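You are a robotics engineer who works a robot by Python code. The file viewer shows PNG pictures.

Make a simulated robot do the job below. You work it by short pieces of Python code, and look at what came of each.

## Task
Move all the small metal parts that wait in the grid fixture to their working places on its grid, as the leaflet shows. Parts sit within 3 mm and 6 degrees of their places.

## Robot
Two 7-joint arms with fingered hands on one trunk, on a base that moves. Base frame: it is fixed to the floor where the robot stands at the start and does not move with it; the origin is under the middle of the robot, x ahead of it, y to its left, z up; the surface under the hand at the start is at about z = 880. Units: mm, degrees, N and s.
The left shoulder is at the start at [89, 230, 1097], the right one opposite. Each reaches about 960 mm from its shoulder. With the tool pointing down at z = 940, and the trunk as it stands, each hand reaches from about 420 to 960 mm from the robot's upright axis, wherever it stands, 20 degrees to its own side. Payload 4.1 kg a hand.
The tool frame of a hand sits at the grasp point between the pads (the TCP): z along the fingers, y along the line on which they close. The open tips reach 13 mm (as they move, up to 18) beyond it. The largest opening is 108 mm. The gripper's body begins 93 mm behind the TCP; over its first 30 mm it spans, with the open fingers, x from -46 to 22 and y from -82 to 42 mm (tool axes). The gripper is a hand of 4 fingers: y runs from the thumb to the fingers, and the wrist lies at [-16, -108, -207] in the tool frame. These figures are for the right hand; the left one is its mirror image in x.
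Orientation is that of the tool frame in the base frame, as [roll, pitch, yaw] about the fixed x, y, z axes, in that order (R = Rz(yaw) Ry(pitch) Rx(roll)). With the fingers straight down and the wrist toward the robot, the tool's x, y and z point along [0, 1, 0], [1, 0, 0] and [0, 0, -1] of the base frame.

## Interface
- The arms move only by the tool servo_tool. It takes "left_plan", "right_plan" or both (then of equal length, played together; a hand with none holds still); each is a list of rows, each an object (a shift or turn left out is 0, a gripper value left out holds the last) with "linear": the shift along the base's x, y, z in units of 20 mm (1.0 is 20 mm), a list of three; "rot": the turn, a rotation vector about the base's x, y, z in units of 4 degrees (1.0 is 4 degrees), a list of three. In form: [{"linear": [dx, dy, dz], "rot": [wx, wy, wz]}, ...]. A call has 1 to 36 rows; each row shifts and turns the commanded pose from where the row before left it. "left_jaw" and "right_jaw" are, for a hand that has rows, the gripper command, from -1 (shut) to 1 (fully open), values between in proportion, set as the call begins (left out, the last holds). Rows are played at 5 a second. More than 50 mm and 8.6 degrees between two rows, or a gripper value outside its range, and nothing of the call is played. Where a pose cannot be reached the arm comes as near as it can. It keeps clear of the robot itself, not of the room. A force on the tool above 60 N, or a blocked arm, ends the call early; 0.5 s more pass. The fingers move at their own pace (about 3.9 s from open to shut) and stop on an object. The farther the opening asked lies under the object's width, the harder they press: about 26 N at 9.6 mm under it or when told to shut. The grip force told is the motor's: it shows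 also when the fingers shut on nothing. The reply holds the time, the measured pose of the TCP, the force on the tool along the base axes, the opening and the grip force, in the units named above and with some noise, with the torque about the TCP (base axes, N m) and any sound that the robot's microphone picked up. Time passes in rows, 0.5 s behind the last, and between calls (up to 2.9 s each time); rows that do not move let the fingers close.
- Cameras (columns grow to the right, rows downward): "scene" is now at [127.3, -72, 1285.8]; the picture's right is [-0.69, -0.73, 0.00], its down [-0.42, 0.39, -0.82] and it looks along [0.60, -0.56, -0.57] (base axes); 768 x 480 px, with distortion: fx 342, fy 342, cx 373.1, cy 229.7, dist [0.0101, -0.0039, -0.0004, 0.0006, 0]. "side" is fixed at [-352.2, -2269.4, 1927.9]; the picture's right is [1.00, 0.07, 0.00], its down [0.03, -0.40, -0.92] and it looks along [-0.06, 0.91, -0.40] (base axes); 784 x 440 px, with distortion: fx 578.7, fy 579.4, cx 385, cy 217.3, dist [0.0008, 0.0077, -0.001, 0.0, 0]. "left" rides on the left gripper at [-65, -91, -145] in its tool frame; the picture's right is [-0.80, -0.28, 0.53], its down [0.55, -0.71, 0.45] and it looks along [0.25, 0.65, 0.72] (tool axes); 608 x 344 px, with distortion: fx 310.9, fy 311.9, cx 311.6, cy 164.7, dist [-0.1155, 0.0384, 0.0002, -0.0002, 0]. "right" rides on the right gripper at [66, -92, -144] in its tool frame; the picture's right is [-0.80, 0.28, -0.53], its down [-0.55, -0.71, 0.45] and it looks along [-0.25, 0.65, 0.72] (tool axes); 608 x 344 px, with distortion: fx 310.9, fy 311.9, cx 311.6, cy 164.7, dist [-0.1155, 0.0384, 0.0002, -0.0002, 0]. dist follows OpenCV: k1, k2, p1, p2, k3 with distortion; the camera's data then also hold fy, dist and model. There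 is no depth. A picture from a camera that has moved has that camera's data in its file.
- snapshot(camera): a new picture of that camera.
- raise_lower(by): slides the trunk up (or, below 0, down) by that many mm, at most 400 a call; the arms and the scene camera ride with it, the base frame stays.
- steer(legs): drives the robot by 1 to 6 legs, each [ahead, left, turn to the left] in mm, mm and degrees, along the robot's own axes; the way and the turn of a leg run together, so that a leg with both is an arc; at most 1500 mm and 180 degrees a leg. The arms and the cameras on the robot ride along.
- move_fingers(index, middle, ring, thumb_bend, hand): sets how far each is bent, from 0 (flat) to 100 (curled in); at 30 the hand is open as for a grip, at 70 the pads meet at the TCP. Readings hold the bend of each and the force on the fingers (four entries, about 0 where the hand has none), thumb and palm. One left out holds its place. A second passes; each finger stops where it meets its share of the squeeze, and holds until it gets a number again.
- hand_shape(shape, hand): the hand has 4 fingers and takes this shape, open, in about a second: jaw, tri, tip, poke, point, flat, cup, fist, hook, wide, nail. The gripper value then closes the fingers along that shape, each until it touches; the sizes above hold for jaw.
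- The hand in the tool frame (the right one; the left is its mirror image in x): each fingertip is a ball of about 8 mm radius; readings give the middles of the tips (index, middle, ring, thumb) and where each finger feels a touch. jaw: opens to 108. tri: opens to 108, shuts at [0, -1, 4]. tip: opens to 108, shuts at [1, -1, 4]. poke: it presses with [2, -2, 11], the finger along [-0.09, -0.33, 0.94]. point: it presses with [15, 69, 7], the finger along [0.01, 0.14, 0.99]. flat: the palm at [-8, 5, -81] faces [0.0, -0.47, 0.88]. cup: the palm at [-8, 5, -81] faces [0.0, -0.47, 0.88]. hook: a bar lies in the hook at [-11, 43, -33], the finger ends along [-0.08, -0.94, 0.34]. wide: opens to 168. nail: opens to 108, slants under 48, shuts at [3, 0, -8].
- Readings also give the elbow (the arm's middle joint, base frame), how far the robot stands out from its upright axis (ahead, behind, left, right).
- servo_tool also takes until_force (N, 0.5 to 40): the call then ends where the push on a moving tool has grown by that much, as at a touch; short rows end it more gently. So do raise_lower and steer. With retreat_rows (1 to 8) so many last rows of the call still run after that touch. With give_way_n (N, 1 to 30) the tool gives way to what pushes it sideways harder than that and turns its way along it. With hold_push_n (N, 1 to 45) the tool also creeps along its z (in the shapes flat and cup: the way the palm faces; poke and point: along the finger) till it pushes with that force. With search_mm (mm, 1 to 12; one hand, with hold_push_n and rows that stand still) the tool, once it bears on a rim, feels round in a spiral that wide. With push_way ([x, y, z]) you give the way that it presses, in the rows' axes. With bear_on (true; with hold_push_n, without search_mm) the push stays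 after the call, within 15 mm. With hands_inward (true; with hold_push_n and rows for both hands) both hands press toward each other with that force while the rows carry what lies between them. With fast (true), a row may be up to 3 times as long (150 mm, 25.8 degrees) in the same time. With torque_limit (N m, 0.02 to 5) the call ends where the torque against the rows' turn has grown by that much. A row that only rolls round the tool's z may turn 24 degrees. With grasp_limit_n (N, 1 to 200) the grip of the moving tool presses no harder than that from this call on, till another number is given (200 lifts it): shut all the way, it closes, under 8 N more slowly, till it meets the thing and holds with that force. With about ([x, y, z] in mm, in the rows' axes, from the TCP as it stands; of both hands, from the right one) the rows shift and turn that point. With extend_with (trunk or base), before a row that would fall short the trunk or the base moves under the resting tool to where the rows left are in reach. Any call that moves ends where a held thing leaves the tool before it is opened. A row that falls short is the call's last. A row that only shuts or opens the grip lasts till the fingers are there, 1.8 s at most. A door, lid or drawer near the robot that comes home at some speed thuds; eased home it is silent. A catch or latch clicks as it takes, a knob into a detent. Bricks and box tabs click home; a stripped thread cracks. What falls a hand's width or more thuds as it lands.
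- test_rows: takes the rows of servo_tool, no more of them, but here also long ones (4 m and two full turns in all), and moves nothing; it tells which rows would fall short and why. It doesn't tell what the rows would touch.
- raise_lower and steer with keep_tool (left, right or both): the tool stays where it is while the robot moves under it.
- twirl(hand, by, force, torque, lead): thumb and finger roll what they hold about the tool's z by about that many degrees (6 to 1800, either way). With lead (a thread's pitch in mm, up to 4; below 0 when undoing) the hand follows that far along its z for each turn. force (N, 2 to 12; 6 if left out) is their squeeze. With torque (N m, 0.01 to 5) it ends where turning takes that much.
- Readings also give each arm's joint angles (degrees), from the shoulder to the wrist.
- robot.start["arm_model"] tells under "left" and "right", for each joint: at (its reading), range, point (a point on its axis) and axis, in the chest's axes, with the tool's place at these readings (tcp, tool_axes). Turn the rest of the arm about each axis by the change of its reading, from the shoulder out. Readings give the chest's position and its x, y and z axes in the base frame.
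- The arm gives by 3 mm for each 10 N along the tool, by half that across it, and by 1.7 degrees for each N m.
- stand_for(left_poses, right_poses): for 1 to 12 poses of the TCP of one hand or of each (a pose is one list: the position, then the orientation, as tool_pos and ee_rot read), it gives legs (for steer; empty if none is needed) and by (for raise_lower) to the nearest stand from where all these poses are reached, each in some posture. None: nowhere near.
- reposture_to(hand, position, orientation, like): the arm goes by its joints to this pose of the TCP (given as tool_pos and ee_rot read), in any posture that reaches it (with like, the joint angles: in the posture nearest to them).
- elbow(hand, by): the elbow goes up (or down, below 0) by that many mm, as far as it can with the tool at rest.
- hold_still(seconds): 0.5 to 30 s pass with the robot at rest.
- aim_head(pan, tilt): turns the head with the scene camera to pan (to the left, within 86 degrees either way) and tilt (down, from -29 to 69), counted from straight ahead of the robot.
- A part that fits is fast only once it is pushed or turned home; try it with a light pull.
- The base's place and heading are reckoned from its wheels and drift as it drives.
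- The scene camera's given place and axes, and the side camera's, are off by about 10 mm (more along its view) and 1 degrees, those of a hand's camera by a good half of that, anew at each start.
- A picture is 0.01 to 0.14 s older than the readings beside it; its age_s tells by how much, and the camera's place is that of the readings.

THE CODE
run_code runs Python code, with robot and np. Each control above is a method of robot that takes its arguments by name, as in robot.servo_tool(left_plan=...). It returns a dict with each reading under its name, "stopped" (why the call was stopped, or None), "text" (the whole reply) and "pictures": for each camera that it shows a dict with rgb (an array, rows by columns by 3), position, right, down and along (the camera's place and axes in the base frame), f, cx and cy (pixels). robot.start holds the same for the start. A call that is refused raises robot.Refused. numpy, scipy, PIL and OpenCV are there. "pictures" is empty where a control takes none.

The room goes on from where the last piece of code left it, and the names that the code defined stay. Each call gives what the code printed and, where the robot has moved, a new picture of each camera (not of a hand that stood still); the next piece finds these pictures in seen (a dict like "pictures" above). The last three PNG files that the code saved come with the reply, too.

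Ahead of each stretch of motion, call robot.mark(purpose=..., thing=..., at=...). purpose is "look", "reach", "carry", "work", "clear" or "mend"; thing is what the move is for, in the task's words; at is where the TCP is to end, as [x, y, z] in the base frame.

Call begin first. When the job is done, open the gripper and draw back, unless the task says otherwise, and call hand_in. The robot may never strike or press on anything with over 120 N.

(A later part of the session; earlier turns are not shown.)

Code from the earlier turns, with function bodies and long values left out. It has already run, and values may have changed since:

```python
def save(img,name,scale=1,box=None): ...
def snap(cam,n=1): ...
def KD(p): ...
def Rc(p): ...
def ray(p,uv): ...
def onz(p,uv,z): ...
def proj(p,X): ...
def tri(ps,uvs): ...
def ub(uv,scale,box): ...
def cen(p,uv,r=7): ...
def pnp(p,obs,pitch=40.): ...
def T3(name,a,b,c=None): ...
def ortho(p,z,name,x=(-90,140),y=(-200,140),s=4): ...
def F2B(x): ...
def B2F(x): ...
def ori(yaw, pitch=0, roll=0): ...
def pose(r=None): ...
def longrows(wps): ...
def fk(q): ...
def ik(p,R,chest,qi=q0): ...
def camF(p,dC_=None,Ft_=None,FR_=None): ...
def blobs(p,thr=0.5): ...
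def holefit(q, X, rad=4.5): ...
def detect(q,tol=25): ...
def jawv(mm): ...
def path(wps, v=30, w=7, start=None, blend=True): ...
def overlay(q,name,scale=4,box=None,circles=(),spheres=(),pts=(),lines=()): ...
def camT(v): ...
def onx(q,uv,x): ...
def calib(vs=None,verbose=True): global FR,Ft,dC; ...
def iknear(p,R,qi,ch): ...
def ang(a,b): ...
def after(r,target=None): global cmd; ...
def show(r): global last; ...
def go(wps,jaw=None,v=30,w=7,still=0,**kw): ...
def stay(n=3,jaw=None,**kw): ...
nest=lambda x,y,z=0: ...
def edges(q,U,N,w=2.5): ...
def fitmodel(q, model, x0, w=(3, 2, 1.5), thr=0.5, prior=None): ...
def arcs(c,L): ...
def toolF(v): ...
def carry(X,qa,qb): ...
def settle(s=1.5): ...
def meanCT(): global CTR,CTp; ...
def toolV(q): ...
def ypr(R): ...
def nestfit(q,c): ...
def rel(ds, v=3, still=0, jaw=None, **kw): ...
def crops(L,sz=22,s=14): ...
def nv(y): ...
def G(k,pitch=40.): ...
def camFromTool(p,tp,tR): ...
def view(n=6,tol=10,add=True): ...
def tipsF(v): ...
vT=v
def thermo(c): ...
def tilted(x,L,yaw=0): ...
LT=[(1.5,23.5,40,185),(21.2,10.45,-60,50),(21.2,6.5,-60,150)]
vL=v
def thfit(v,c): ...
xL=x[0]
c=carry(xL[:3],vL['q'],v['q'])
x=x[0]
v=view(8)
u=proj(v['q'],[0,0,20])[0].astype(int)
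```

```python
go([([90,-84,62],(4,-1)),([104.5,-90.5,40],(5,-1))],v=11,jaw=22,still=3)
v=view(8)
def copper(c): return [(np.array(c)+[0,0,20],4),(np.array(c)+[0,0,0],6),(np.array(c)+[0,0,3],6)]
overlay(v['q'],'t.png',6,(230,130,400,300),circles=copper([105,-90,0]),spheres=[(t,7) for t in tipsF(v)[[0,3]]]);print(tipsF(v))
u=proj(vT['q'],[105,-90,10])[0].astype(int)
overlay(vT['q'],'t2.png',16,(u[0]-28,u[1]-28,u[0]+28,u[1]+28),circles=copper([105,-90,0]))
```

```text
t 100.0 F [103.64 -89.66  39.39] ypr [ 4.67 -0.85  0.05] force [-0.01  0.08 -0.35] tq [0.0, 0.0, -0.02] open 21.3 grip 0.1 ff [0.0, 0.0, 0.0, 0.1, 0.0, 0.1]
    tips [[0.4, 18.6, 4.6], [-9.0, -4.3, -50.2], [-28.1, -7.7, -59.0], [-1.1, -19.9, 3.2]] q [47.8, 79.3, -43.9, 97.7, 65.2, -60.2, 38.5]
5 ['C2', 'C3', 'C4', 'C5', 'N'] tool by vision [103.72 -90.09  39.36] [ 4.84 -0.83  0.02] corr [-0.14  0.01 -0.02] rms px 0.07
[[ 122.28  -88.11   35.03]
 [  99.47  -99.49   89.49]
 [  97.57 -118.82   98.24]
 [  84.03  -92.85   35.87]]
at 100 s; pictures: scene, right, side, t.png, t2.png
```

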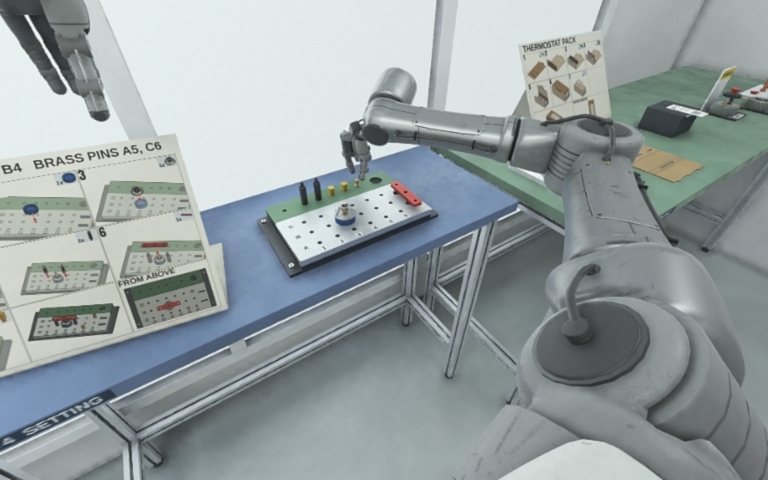

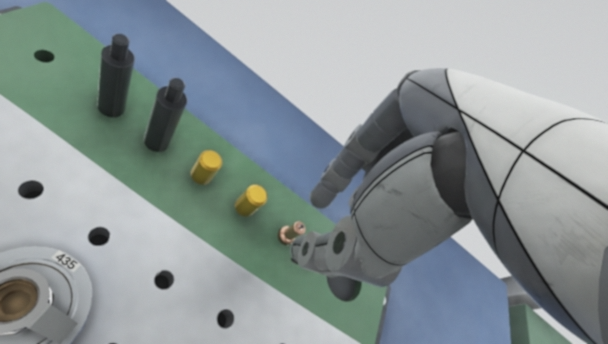

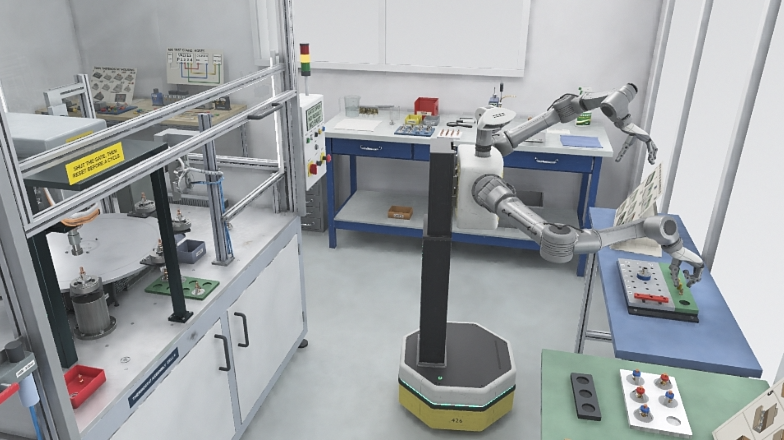

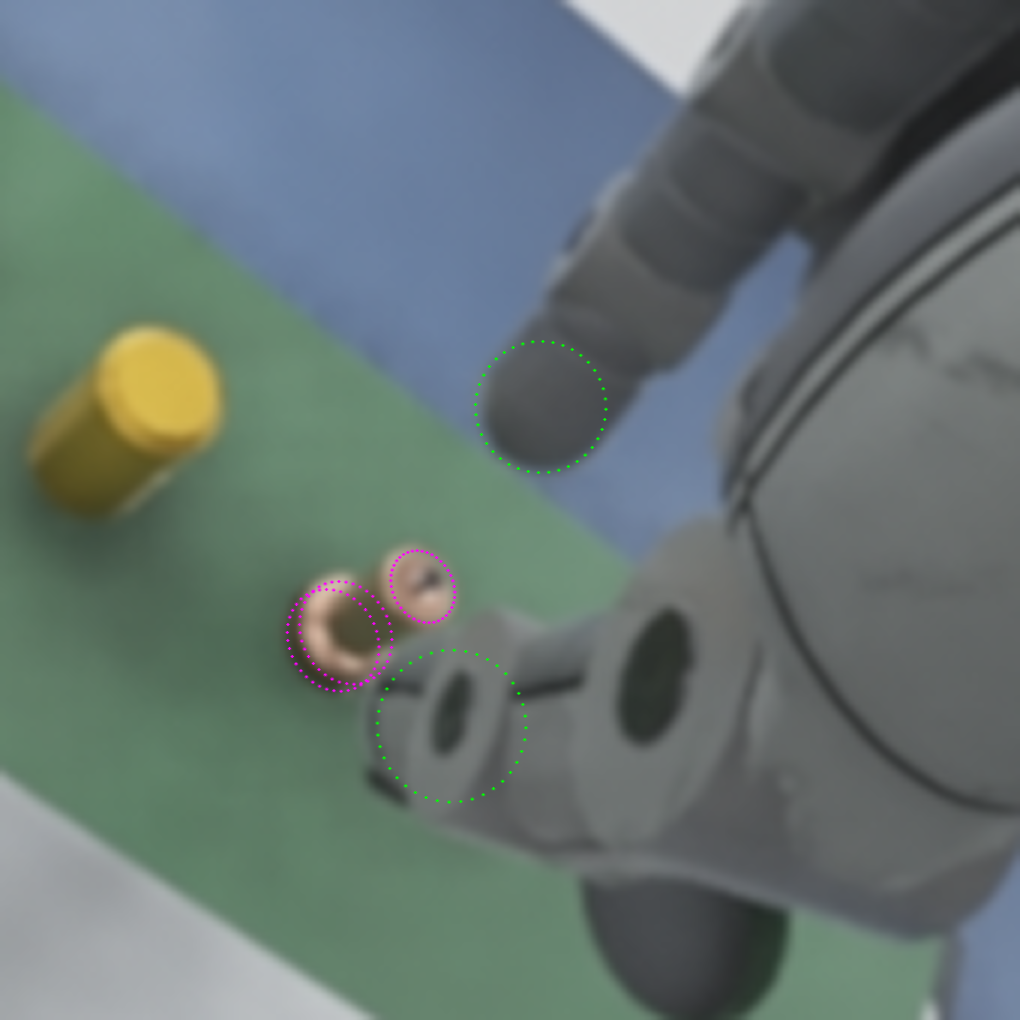

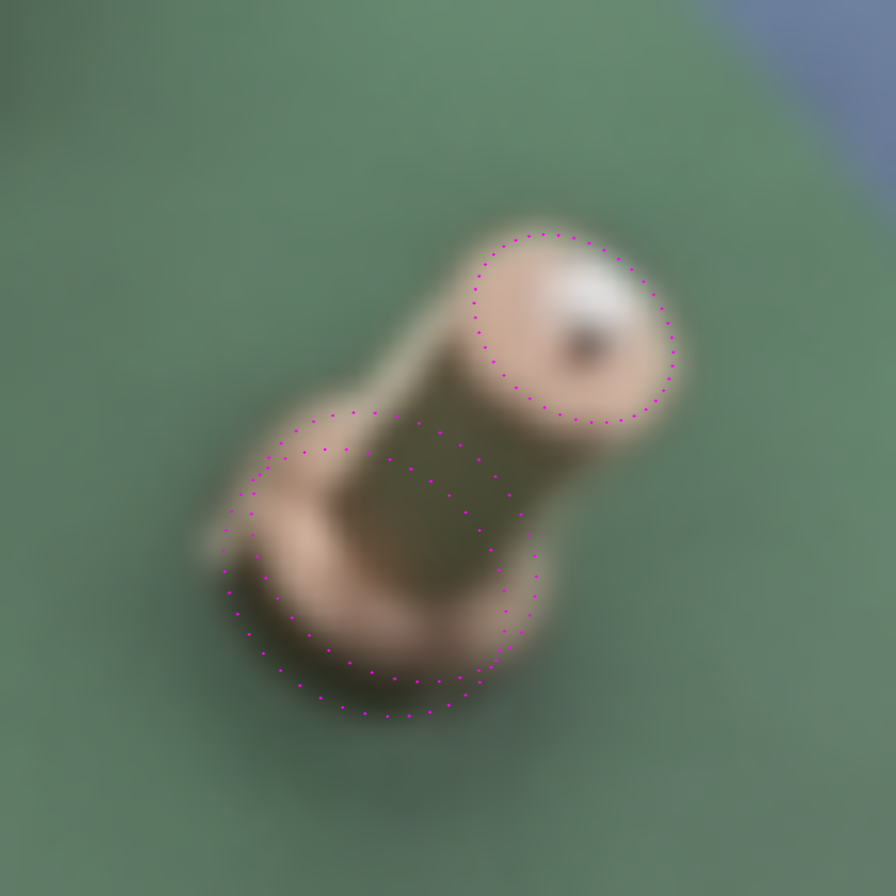

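```python
rel([[1.9,-.25,-8],[0,0,-14.4]],v=7,jaw=17)
v=view(8)
overlay(v['q'],'t.png',8,(250,150,380,280),circles=copper([105,-90,0]),spheres=[(t,7) for t in tipsF(v)[[0,3]]]);print(tipsF(v));print('pin in tool',v['R'].inv().apply([105,-90,13]-v['t']))
```

```text
t 101.4 F [106.34 -91.3   16.58] ypr [ 4.77 -0.85  0.05] force [ 0.76 -0.28 -0.  ] tq [-0.01, 0.01, -0.01] open 15.0 grip 0.0 ff [0.1, 0.0, 0.0, 0.1, 0.0, 0.0]
    tips [[0.4, 16.5, 4.2], [-9.0, -4.3, -50.2], [-26.5, -6.8, -59.0], [-0.4, -17.5, 3.3]] q [46.2, 78.1, -44.4, 96.8, 63.4, -58.4, 38.7]
4 ['C3', 'C4', 'C5', 'N'] tool by vision [106.32 -90.73  17.4 ] [ 4.85 -0.81  0.  ] corr [ 0.17 -0.07  0.22] rms px 0.08
[[ 122.79  -88.94   13.43]
 [ 102.09 -100.13   67.53]
 [ 100.96 -117.79   76.3 ]
 [  88.97  -92.61   13.85]]
pin in tool [ 0.84 -1.32  4.38]
at 101 s; pictures: scene, right, side, t.png
```

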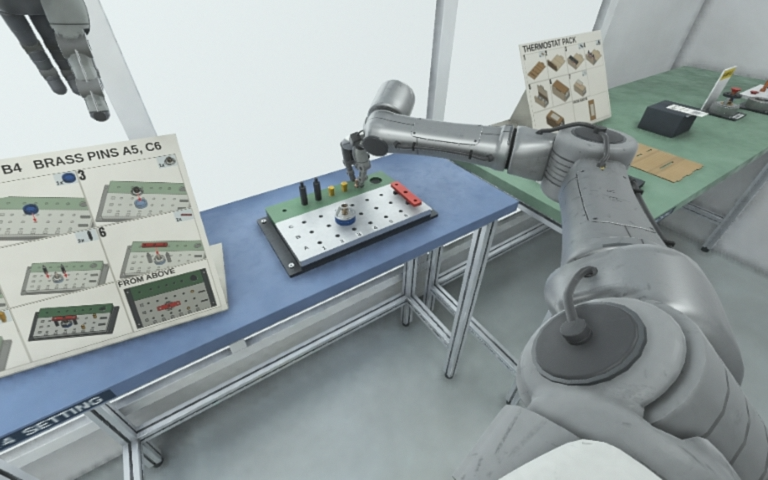

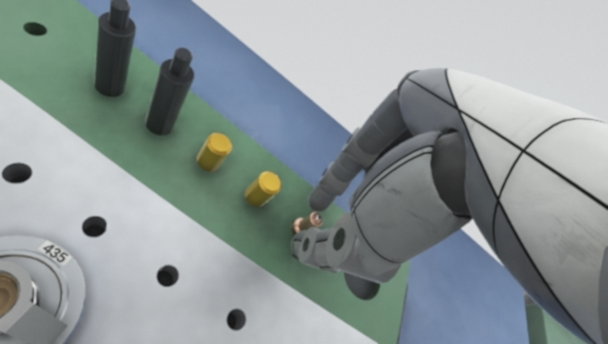

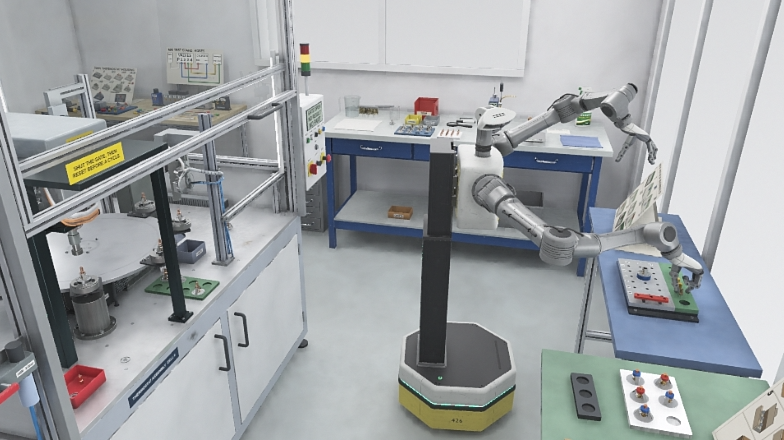

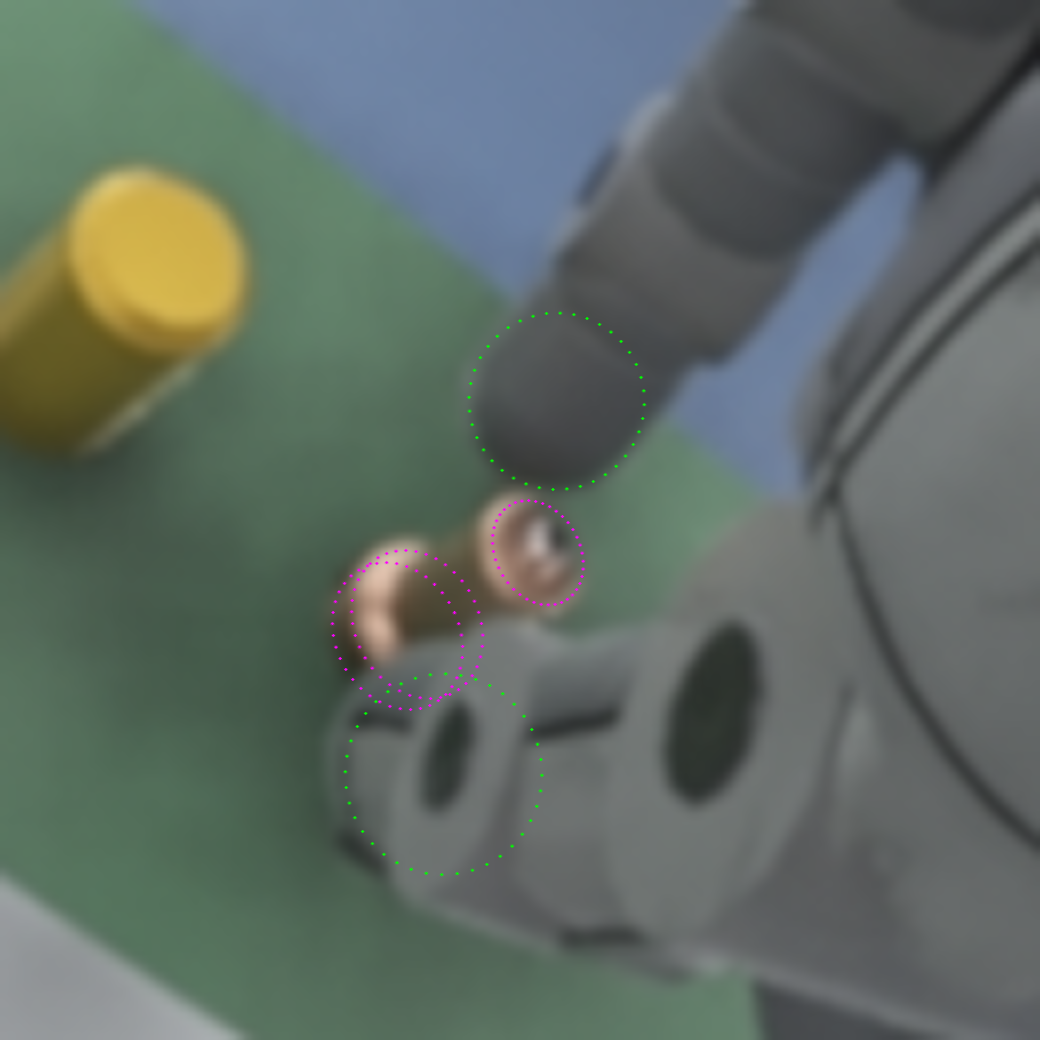

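```python
stay(5,jaw=0,grasp_limit_n=6)
v=view(8);vC=v
overlay(v['q'],'t.png',8,(250,150,380,280),circles=copper([105,-90,0]),spheres=[(t,7) for t in tipsF(v)[[0,3]]]);print(tipsF(v));print('pin in tool',v['R'].inv().apply([105,-90,13]-v['t']))
```

```text
t 103.5 F [105.83 -91.29  16.18] ypr [ 4.67 -0.85  0.05] force [0.04 0.05 0.02] tq [-0.01, -0.01, 0.0] open 2.7 grip 5.9 ff [5.8, 0.0, 0.1, 0.0, 5.8, 0.0]
    right_touch : [[1.2, 3.5, 4.4], None, None, [1.2, -5.1, 3.6]]
    tips [[2.3, 8.9, 5.2], [-8.7, -3.8, -62.9], [-27.8, -4.9, -69.9], [0.3, -10.7, 2.7]] q [46.1, 78.1, -44.4, 96.9, 63.3, -58.3, 38.9]
4 ['C3', 'C4', 'C5', 'N'] tool by vision [105.89 -90.63  16.91] [ 4.83 -0.84  0.03] corr [ 0.23 -0.01  0.15] rms px 0.06
[[ 114.64  -87.58   11.84]
 [ 101.92  -99.73   79.75]
 [ 102.33 -118.87   86.72]
 [  95.24  -91.23   14.06]]
pin in tool [ 0.7  -0.89  3.9 ]
at 103 s; pictures: scene, right, side, t.png
```

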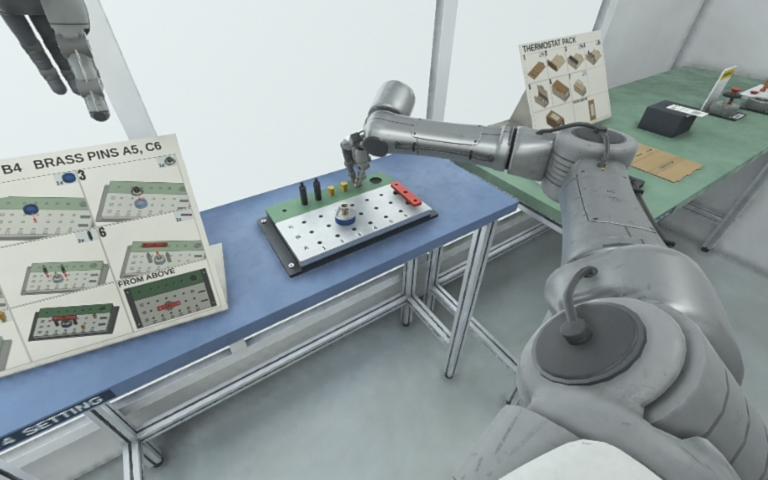

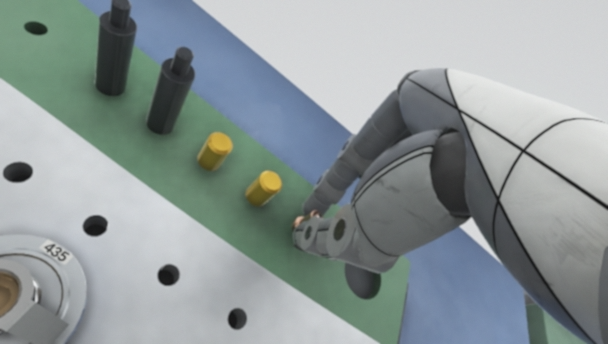

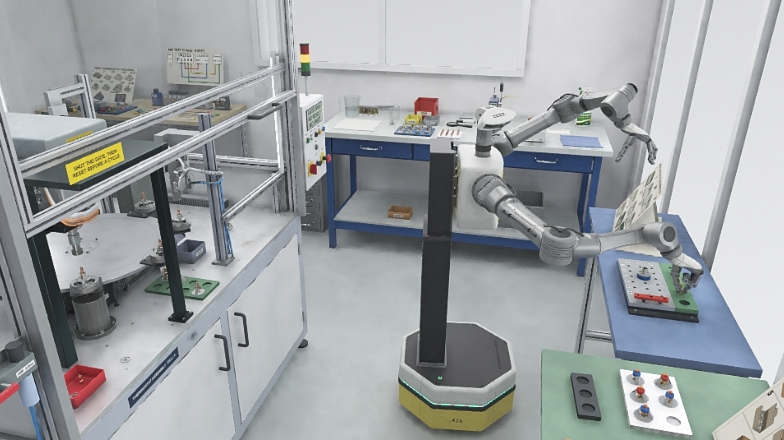

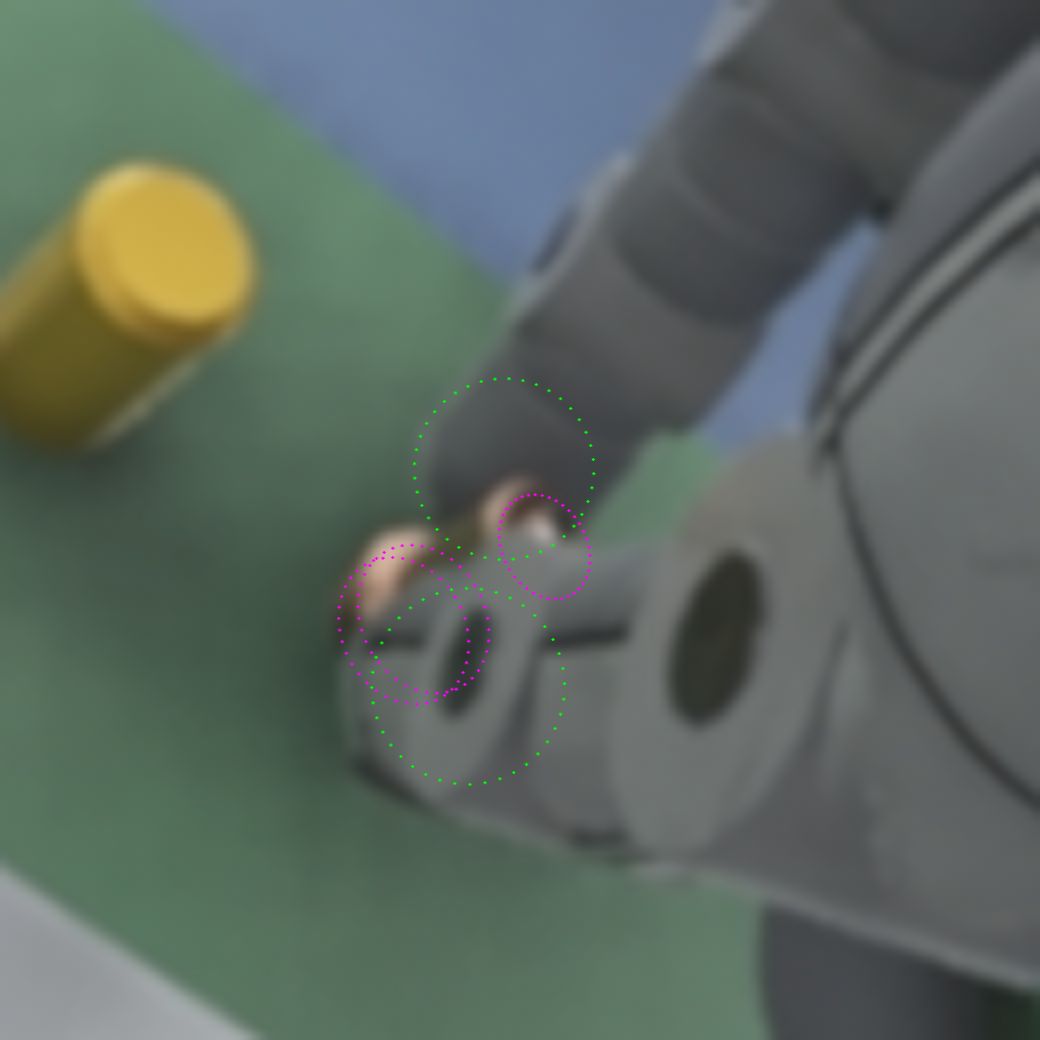

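```python
robot.mark(purpose="carry",thing="copper pin into the thermostat body",at=F2B([1,-.6,53]).tolist())
rel([[0,0,26]],v=4,until_force=5)
v=view(8);vC2=v
c=carry([105,-90,0],vC['q'],v['q']);print(c)
overlay(v['q'],'t.png',10,(250,180,350,280),circles=copper(c)+[(c-[0,0,12],5,(255,255,0))])
S=snap('scene',8);save(S,'s.png',14,(320,135,390,205))
sd=snap('side',8);save(sd,'side.png',14,(650,255,715,315))
```

```text
t 105.4 F [106.69 -90.86  43.28] ypr [ 4.67 -0.85  0.05] force [ 0.  -0.   0.4] tq [0.02, 0.0, 0.01] open 3.3 grip 5.6 ff [6.1, 0.0, 0.1, 0.0, 6.0, 0.0]
    right_touch : [[2.1, 2.7, 3.7], None, None, [0.1, -4.8, 2.2]]
    tips [[2.3, 8.9, 5.2], [-9.4, -1.6, -63.2], [-26.6, -4.0, -70.5], [0.3, -10.7, 2.7]] q [48.9, 79.4, -44.9, 97.1, 65.8, -60.0, 38.2]
5 ['C2', 'C3', 'C4', 'C5', 'N'] tool by vision [106.2  -90.9   42.98] [ 4.83 -0.85  0.02] corr [-0.27  0.05  0.28] rms px 0.06
[105.31 -90.27  26.07]
at 105 s; pictures: scene, right, side, t.png, s.png, side.png
```

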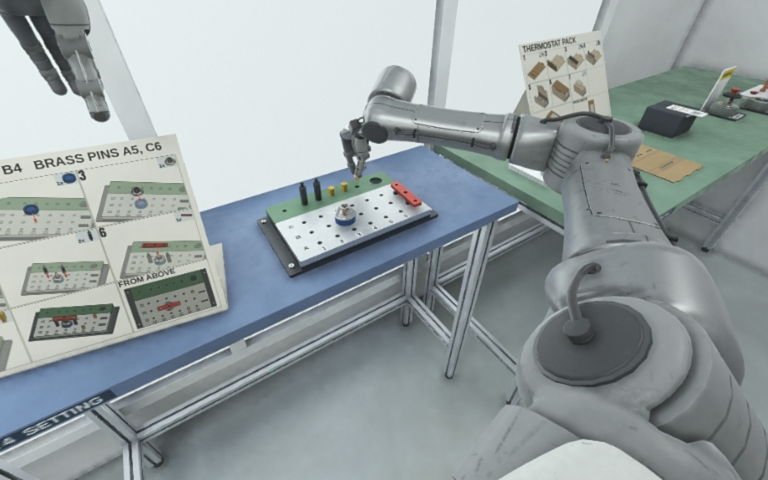

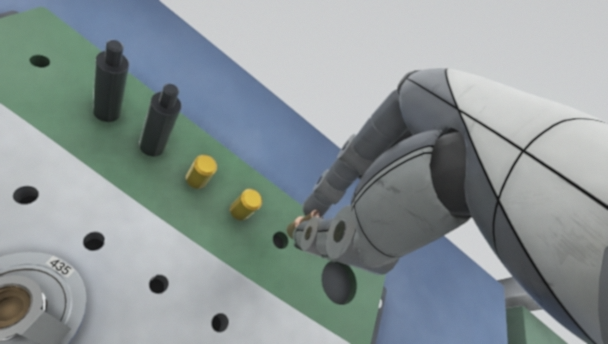

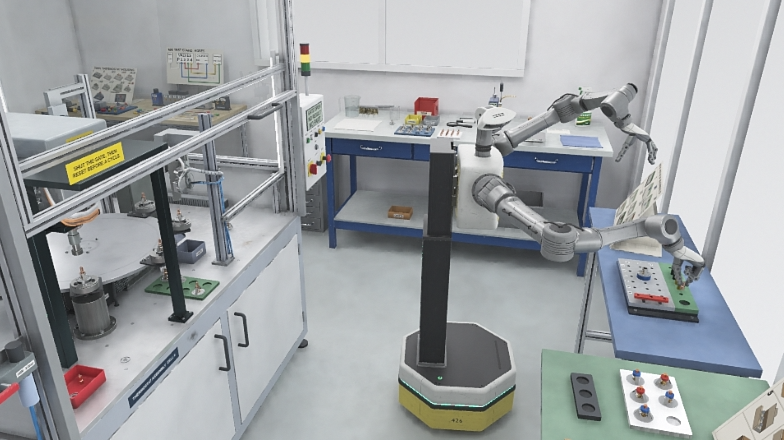

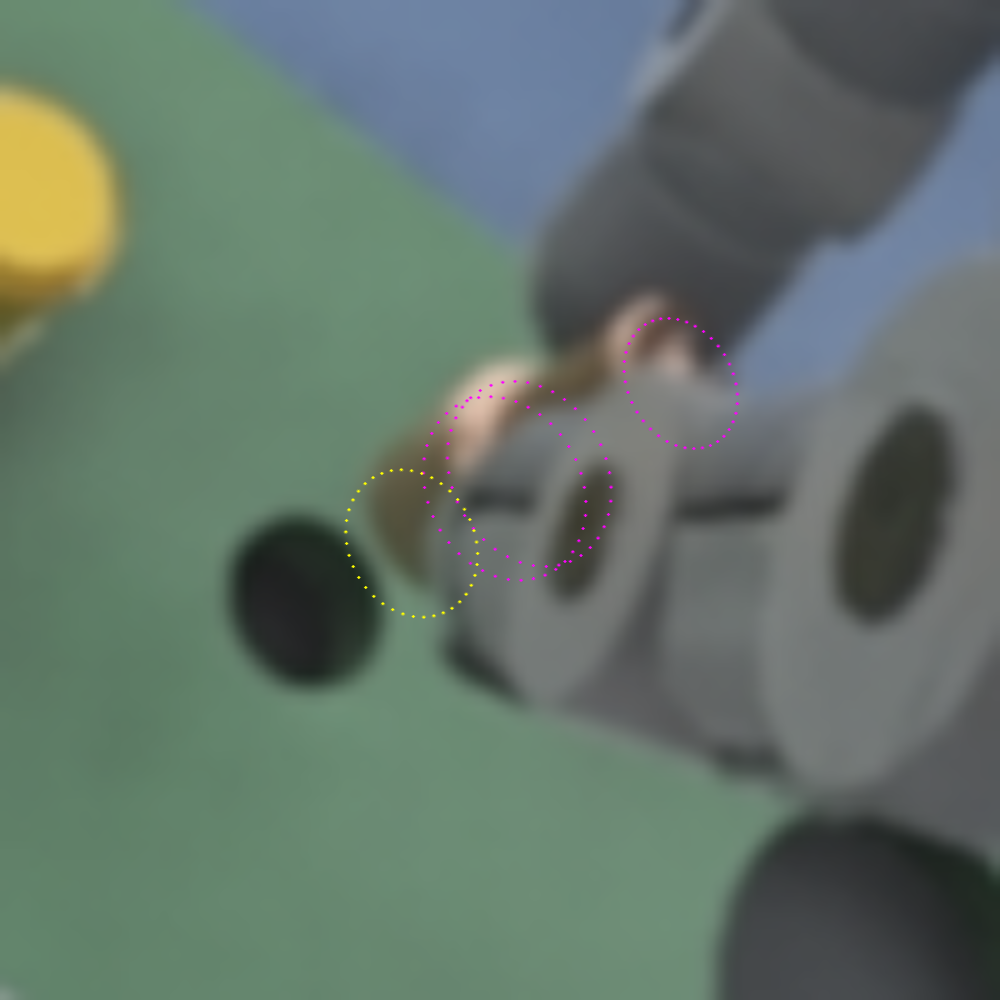

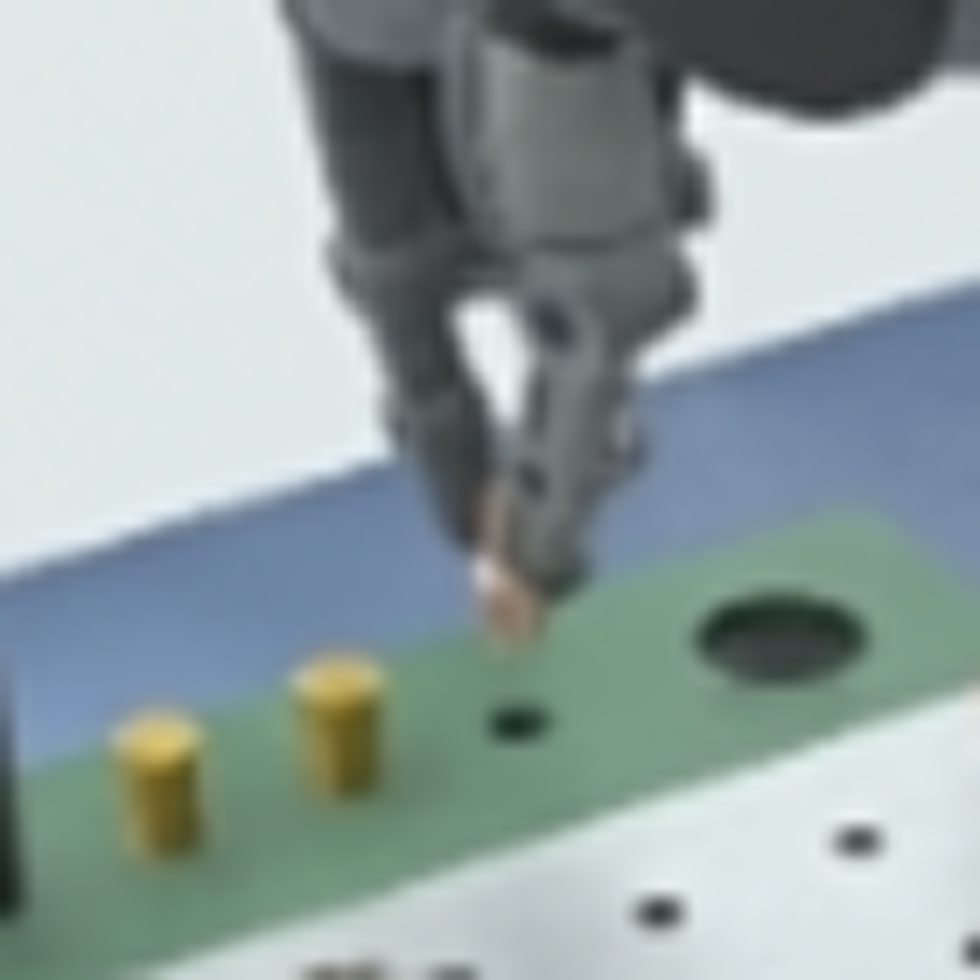

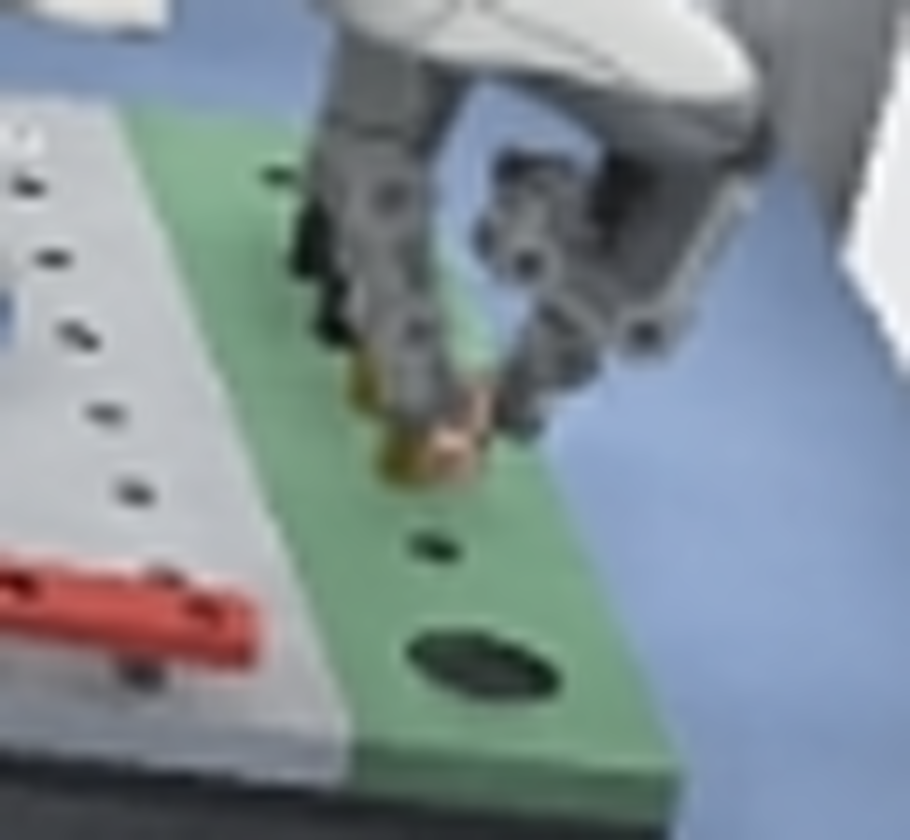

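```python
go([([98,-84,66],(4.8,-.85)),([15,-12,78],(4.8,-.85)),([.7,-.8,68],(4.8,-.85))],v=20,still=1)
v=view(8)
c=carry([105,-90,0],vC['q'],v['q']);print(c)
overlay(v['q'],'t.png',10,(250,180,350,280),circles=copper(c)+[(c-[0,0,9],4.5,(255,255,0)),((0,0,36.2),6.5,(0,255,0)),((0,0,36.2),10.45,(0,255,0))])
```

```text
t 107.8 F [ 0.86 -1.76 68.26] ypr [ 4.67 -0.95  0.05] force [ 0.46  0.28 -0.9 ] tq [-0.04, 0.01, 0.0] open 3.3 grip 5.6 ff [5.9, 0.0, 0.0, 0.1, 6.0, 0.1]
    right_touch : [[2.5, 2.6, 4.3], None, None, [0.5, -5.1, 3.1]]
    tips [[2.3, 8.9, 5.2], [-9.4, -1.6, -63.2], [-26.6, -4.0, -70.5], [0.3, -10.7, 2.7]] q [45.0, 86.1, -41.8, 124.3, 59.3, -68.4, 60.3]
13 ['A1', 'A2', 'A3', 'A4', 'B1', 'B2', 'B4', 'B5', 'B6', 'C1', 'C2', 'C6', 'N'] tool by vision [ 0.57 -1.31 68.16] [ 4.76 -1.03 -0.05] corr [-0.23  0.12  0.15] rms px 0.05
[-0.27 -0.69 51.25]
at 108 s; pictures: scene, right, side, t.png
```

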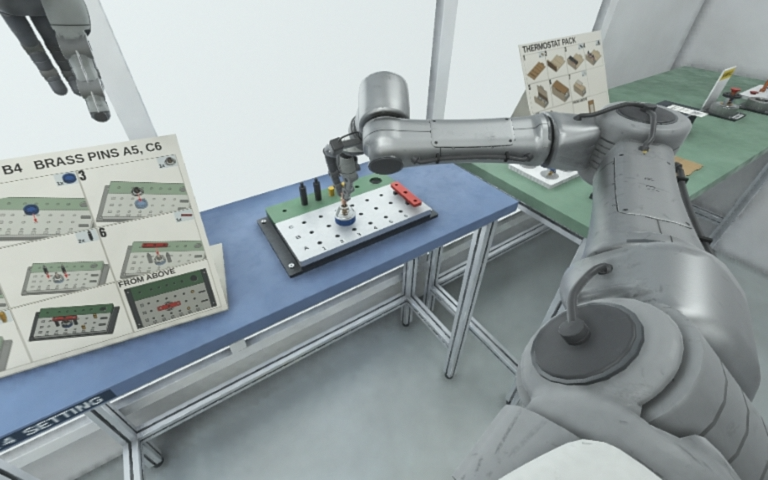

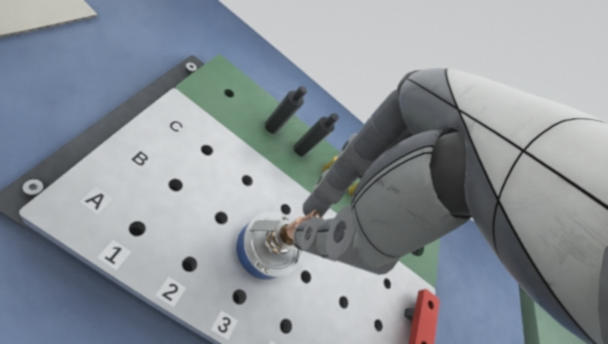

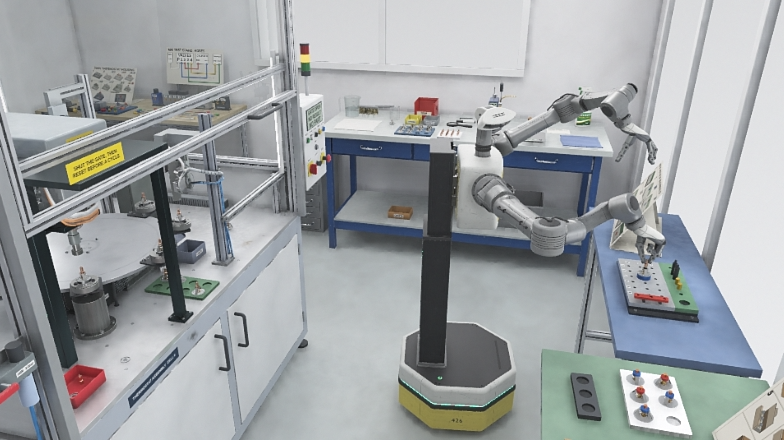

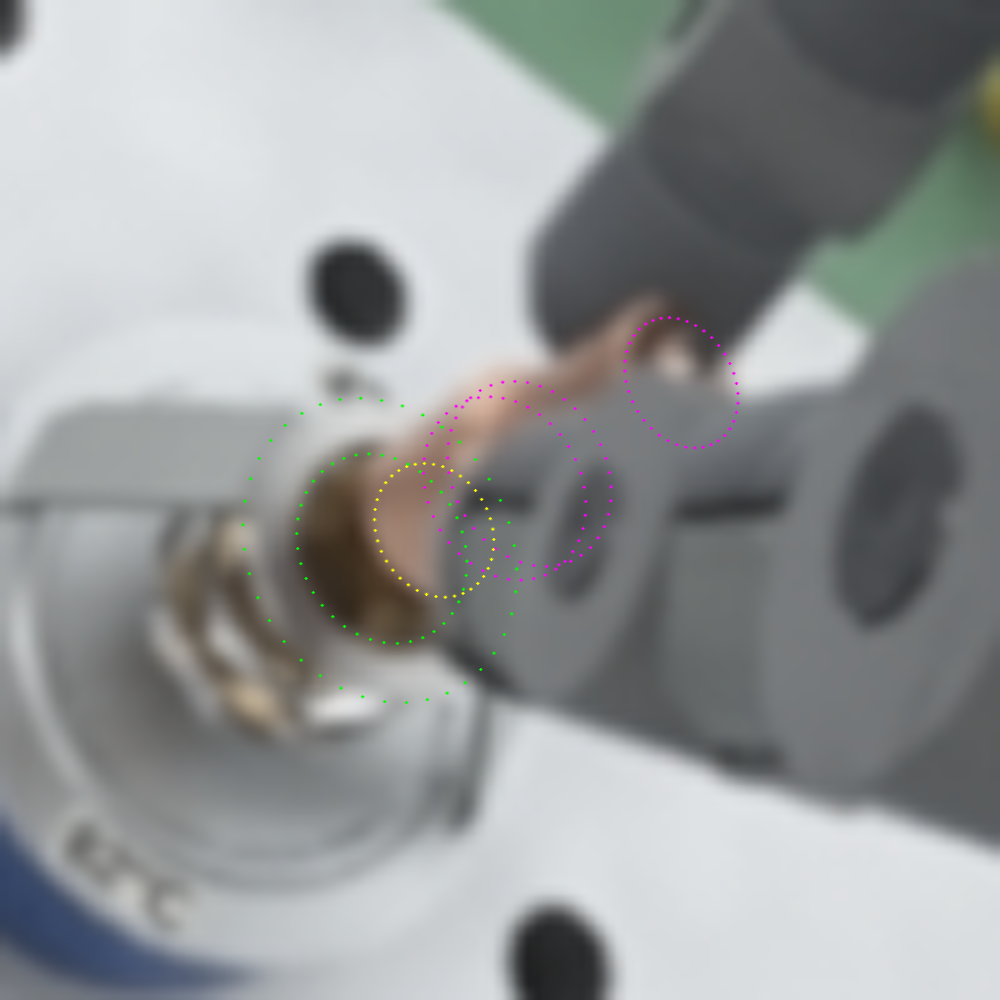

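```python
rel([[.1,.5,-2.5],[0,0,-17]],v=1.7,until_force=2.5)
v=view(8)
c=carry([105,-90,0],vC['q'],v['q']);print(c)
overlay(v['q'],'t.png',10,(250,180,350,280),circles=copper(c)+[((0,0,36.2),6.5,(0,255,0)),((0,0,36.2),10.45,(0,255,0))])
```

```text
t 110.6 F [-0.08  0.63 54.46] ypr [ 4.67 -0.85  0.05] force [ 0.74 -0.79  0.6 ] tq [-0.03, 0.0, -0.01] open 3.8 grip 5.9 ff [5.9, 0.0, 0.0, 0.0, 5.7, 0.0]
    right_touch : [[2.2, 3.5, 5.7], None, None, [0.7, -4.7, 3.7]]
    stopped in row 11 (right hand) : the force on the tool changed by as much as was asked; the commanded pose now lies on the row's line, as far along as the tool got
    tips [[2.3, 8.9, 5.2], [-9.4, -1.6, -63.2], [-26.6, -4.0, -70.5], [0.3, -10.7, 2.7]] q [43.7, 85.4, -42.3, 124.5, 57.4, -67.7, 61.0]
13 ['A1', 'A2', 'A3', 'A4', 'B1', 'B2', 'B4', 'B5', 'B6', 'C1', 'C2', 'C6', 'N'] tool by vision [-0.15  0.93 54.8 ] [ 4.81 -0.95 -0.01] corr [0.65 0.19 0.51] rms px 0.05
[-1.01  1.55 37.88]
at 111 s; pictures: scene, right, side, t.png
```

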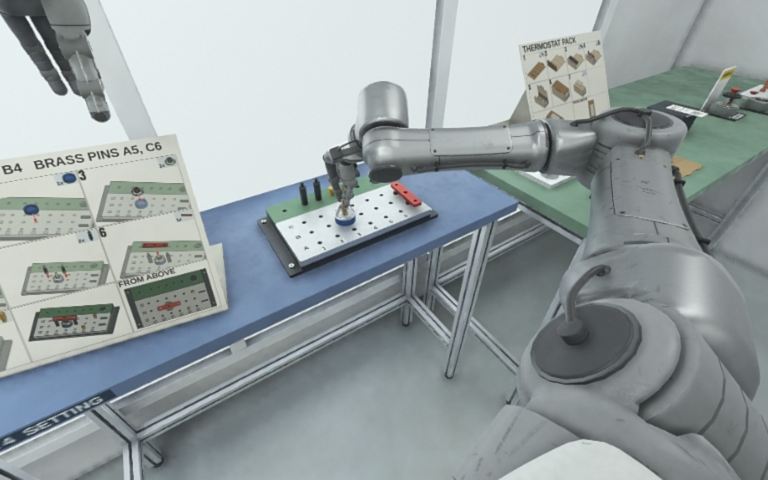

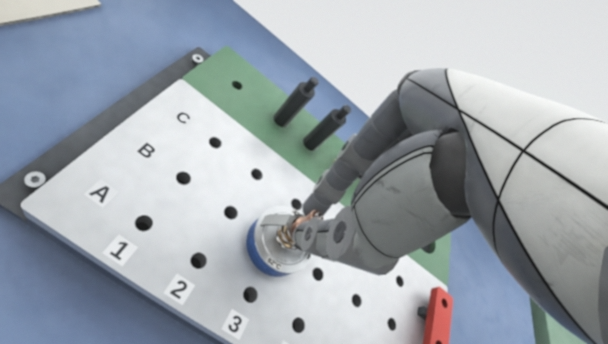

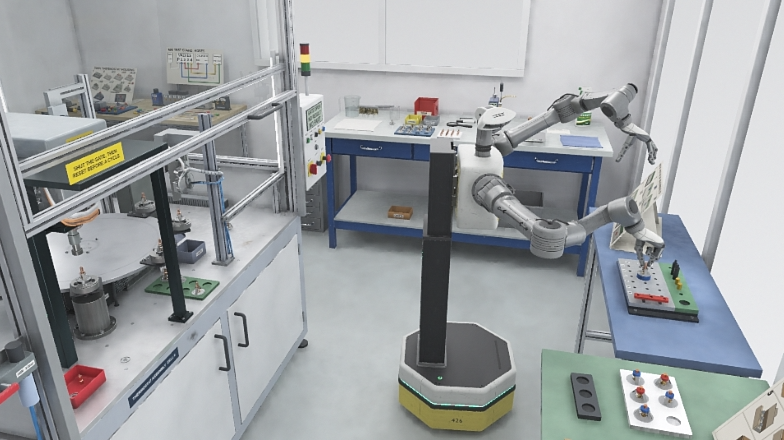

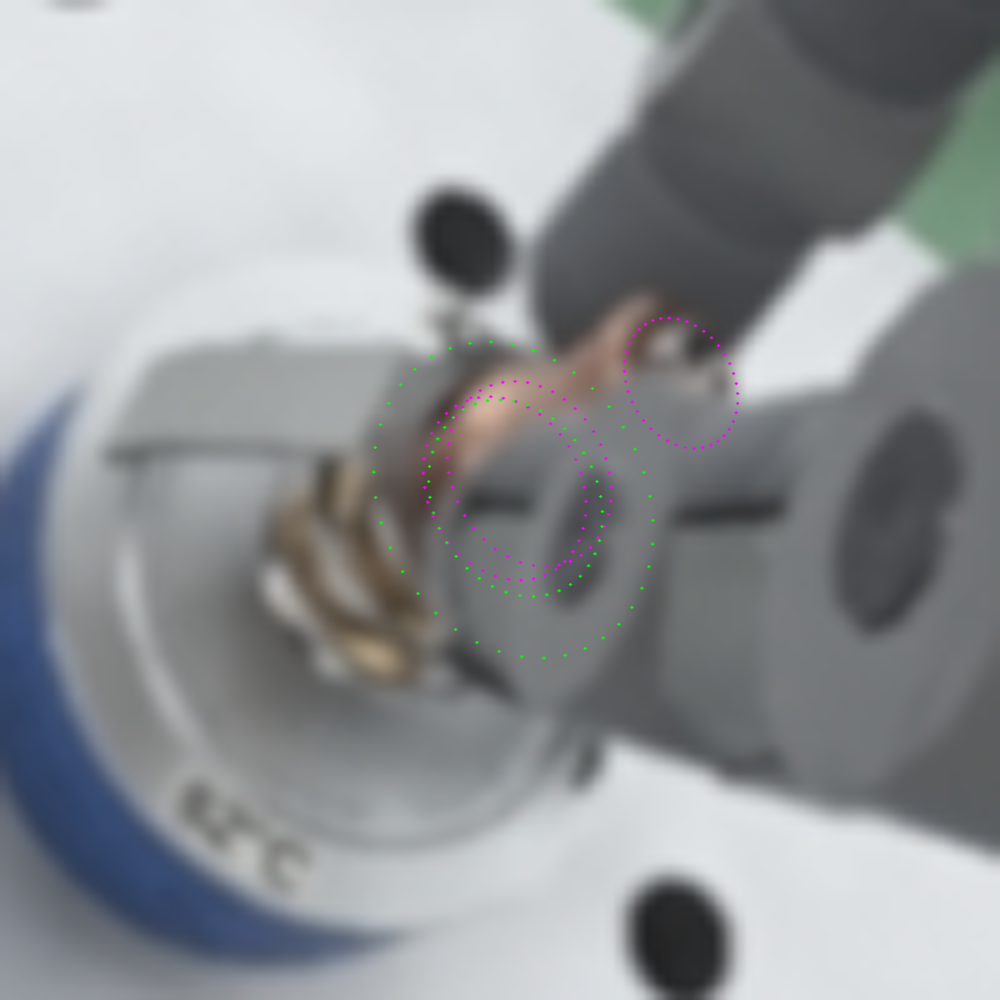

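```python
rel([[.9,-1.3,-.3],[0,0,-4.5]],v=1,until_force=3)
v=view(8)
c=carry([105,-90,0],vC['q'],v['q']);print(c)
overlay(v['q'],'t.png',10,(235,180,345,290),circles=copper(c)+[((0,0,16.5),23.5,(0,255,0)),((0,0,36.2),10.45,(0,255,0)),((0,0,0),22.6,(0,255,0))])
```

```text
t 112.4 F [ 0.81 -1.55 54.76] ypr [ 4.77 -0.85  0.05] force [-0.49 -0.09  1.5 ] tq [0.06, -0.01, 0.01] open 3.2 grip 6.1 ff [6.1, 0.0, 0.1, 0.1, 6.7, 0.0]
    right_touch : [[1.1, 2.9, 4.3], None, None, [0.7, -3.9, 3.4]]
    stopped in row 7 (right hand) : the force on the tool changed by as much as was asked; the commanded pose now lies on the row's line, as far along as the tool got
    tips [[1.2, 8.8, 4.8], [-9.4, -1.6, -63.2], [-26.6, -4.0, -70.5], [0.3, -10.7, 2.7]] q [43.7, 85.2, -42.3, 123.9, 57.5, -67.5, 60.6]
13 ['A1', 'A2', 'A3', 'A4', 'B1', 'B2', 'B4', 'B5', 'B6', 'C1', 'C2', 'C6', 'N'] tool by vision [ 1.84 -0.48 54.28] [ 4.81 -0.9   0.  ] corr [ 0.73  0.47 -0.17] rms px 0.05
[ 0.97  0.14 37.37]
at 112 s; pictures: scene, side, t.png
```

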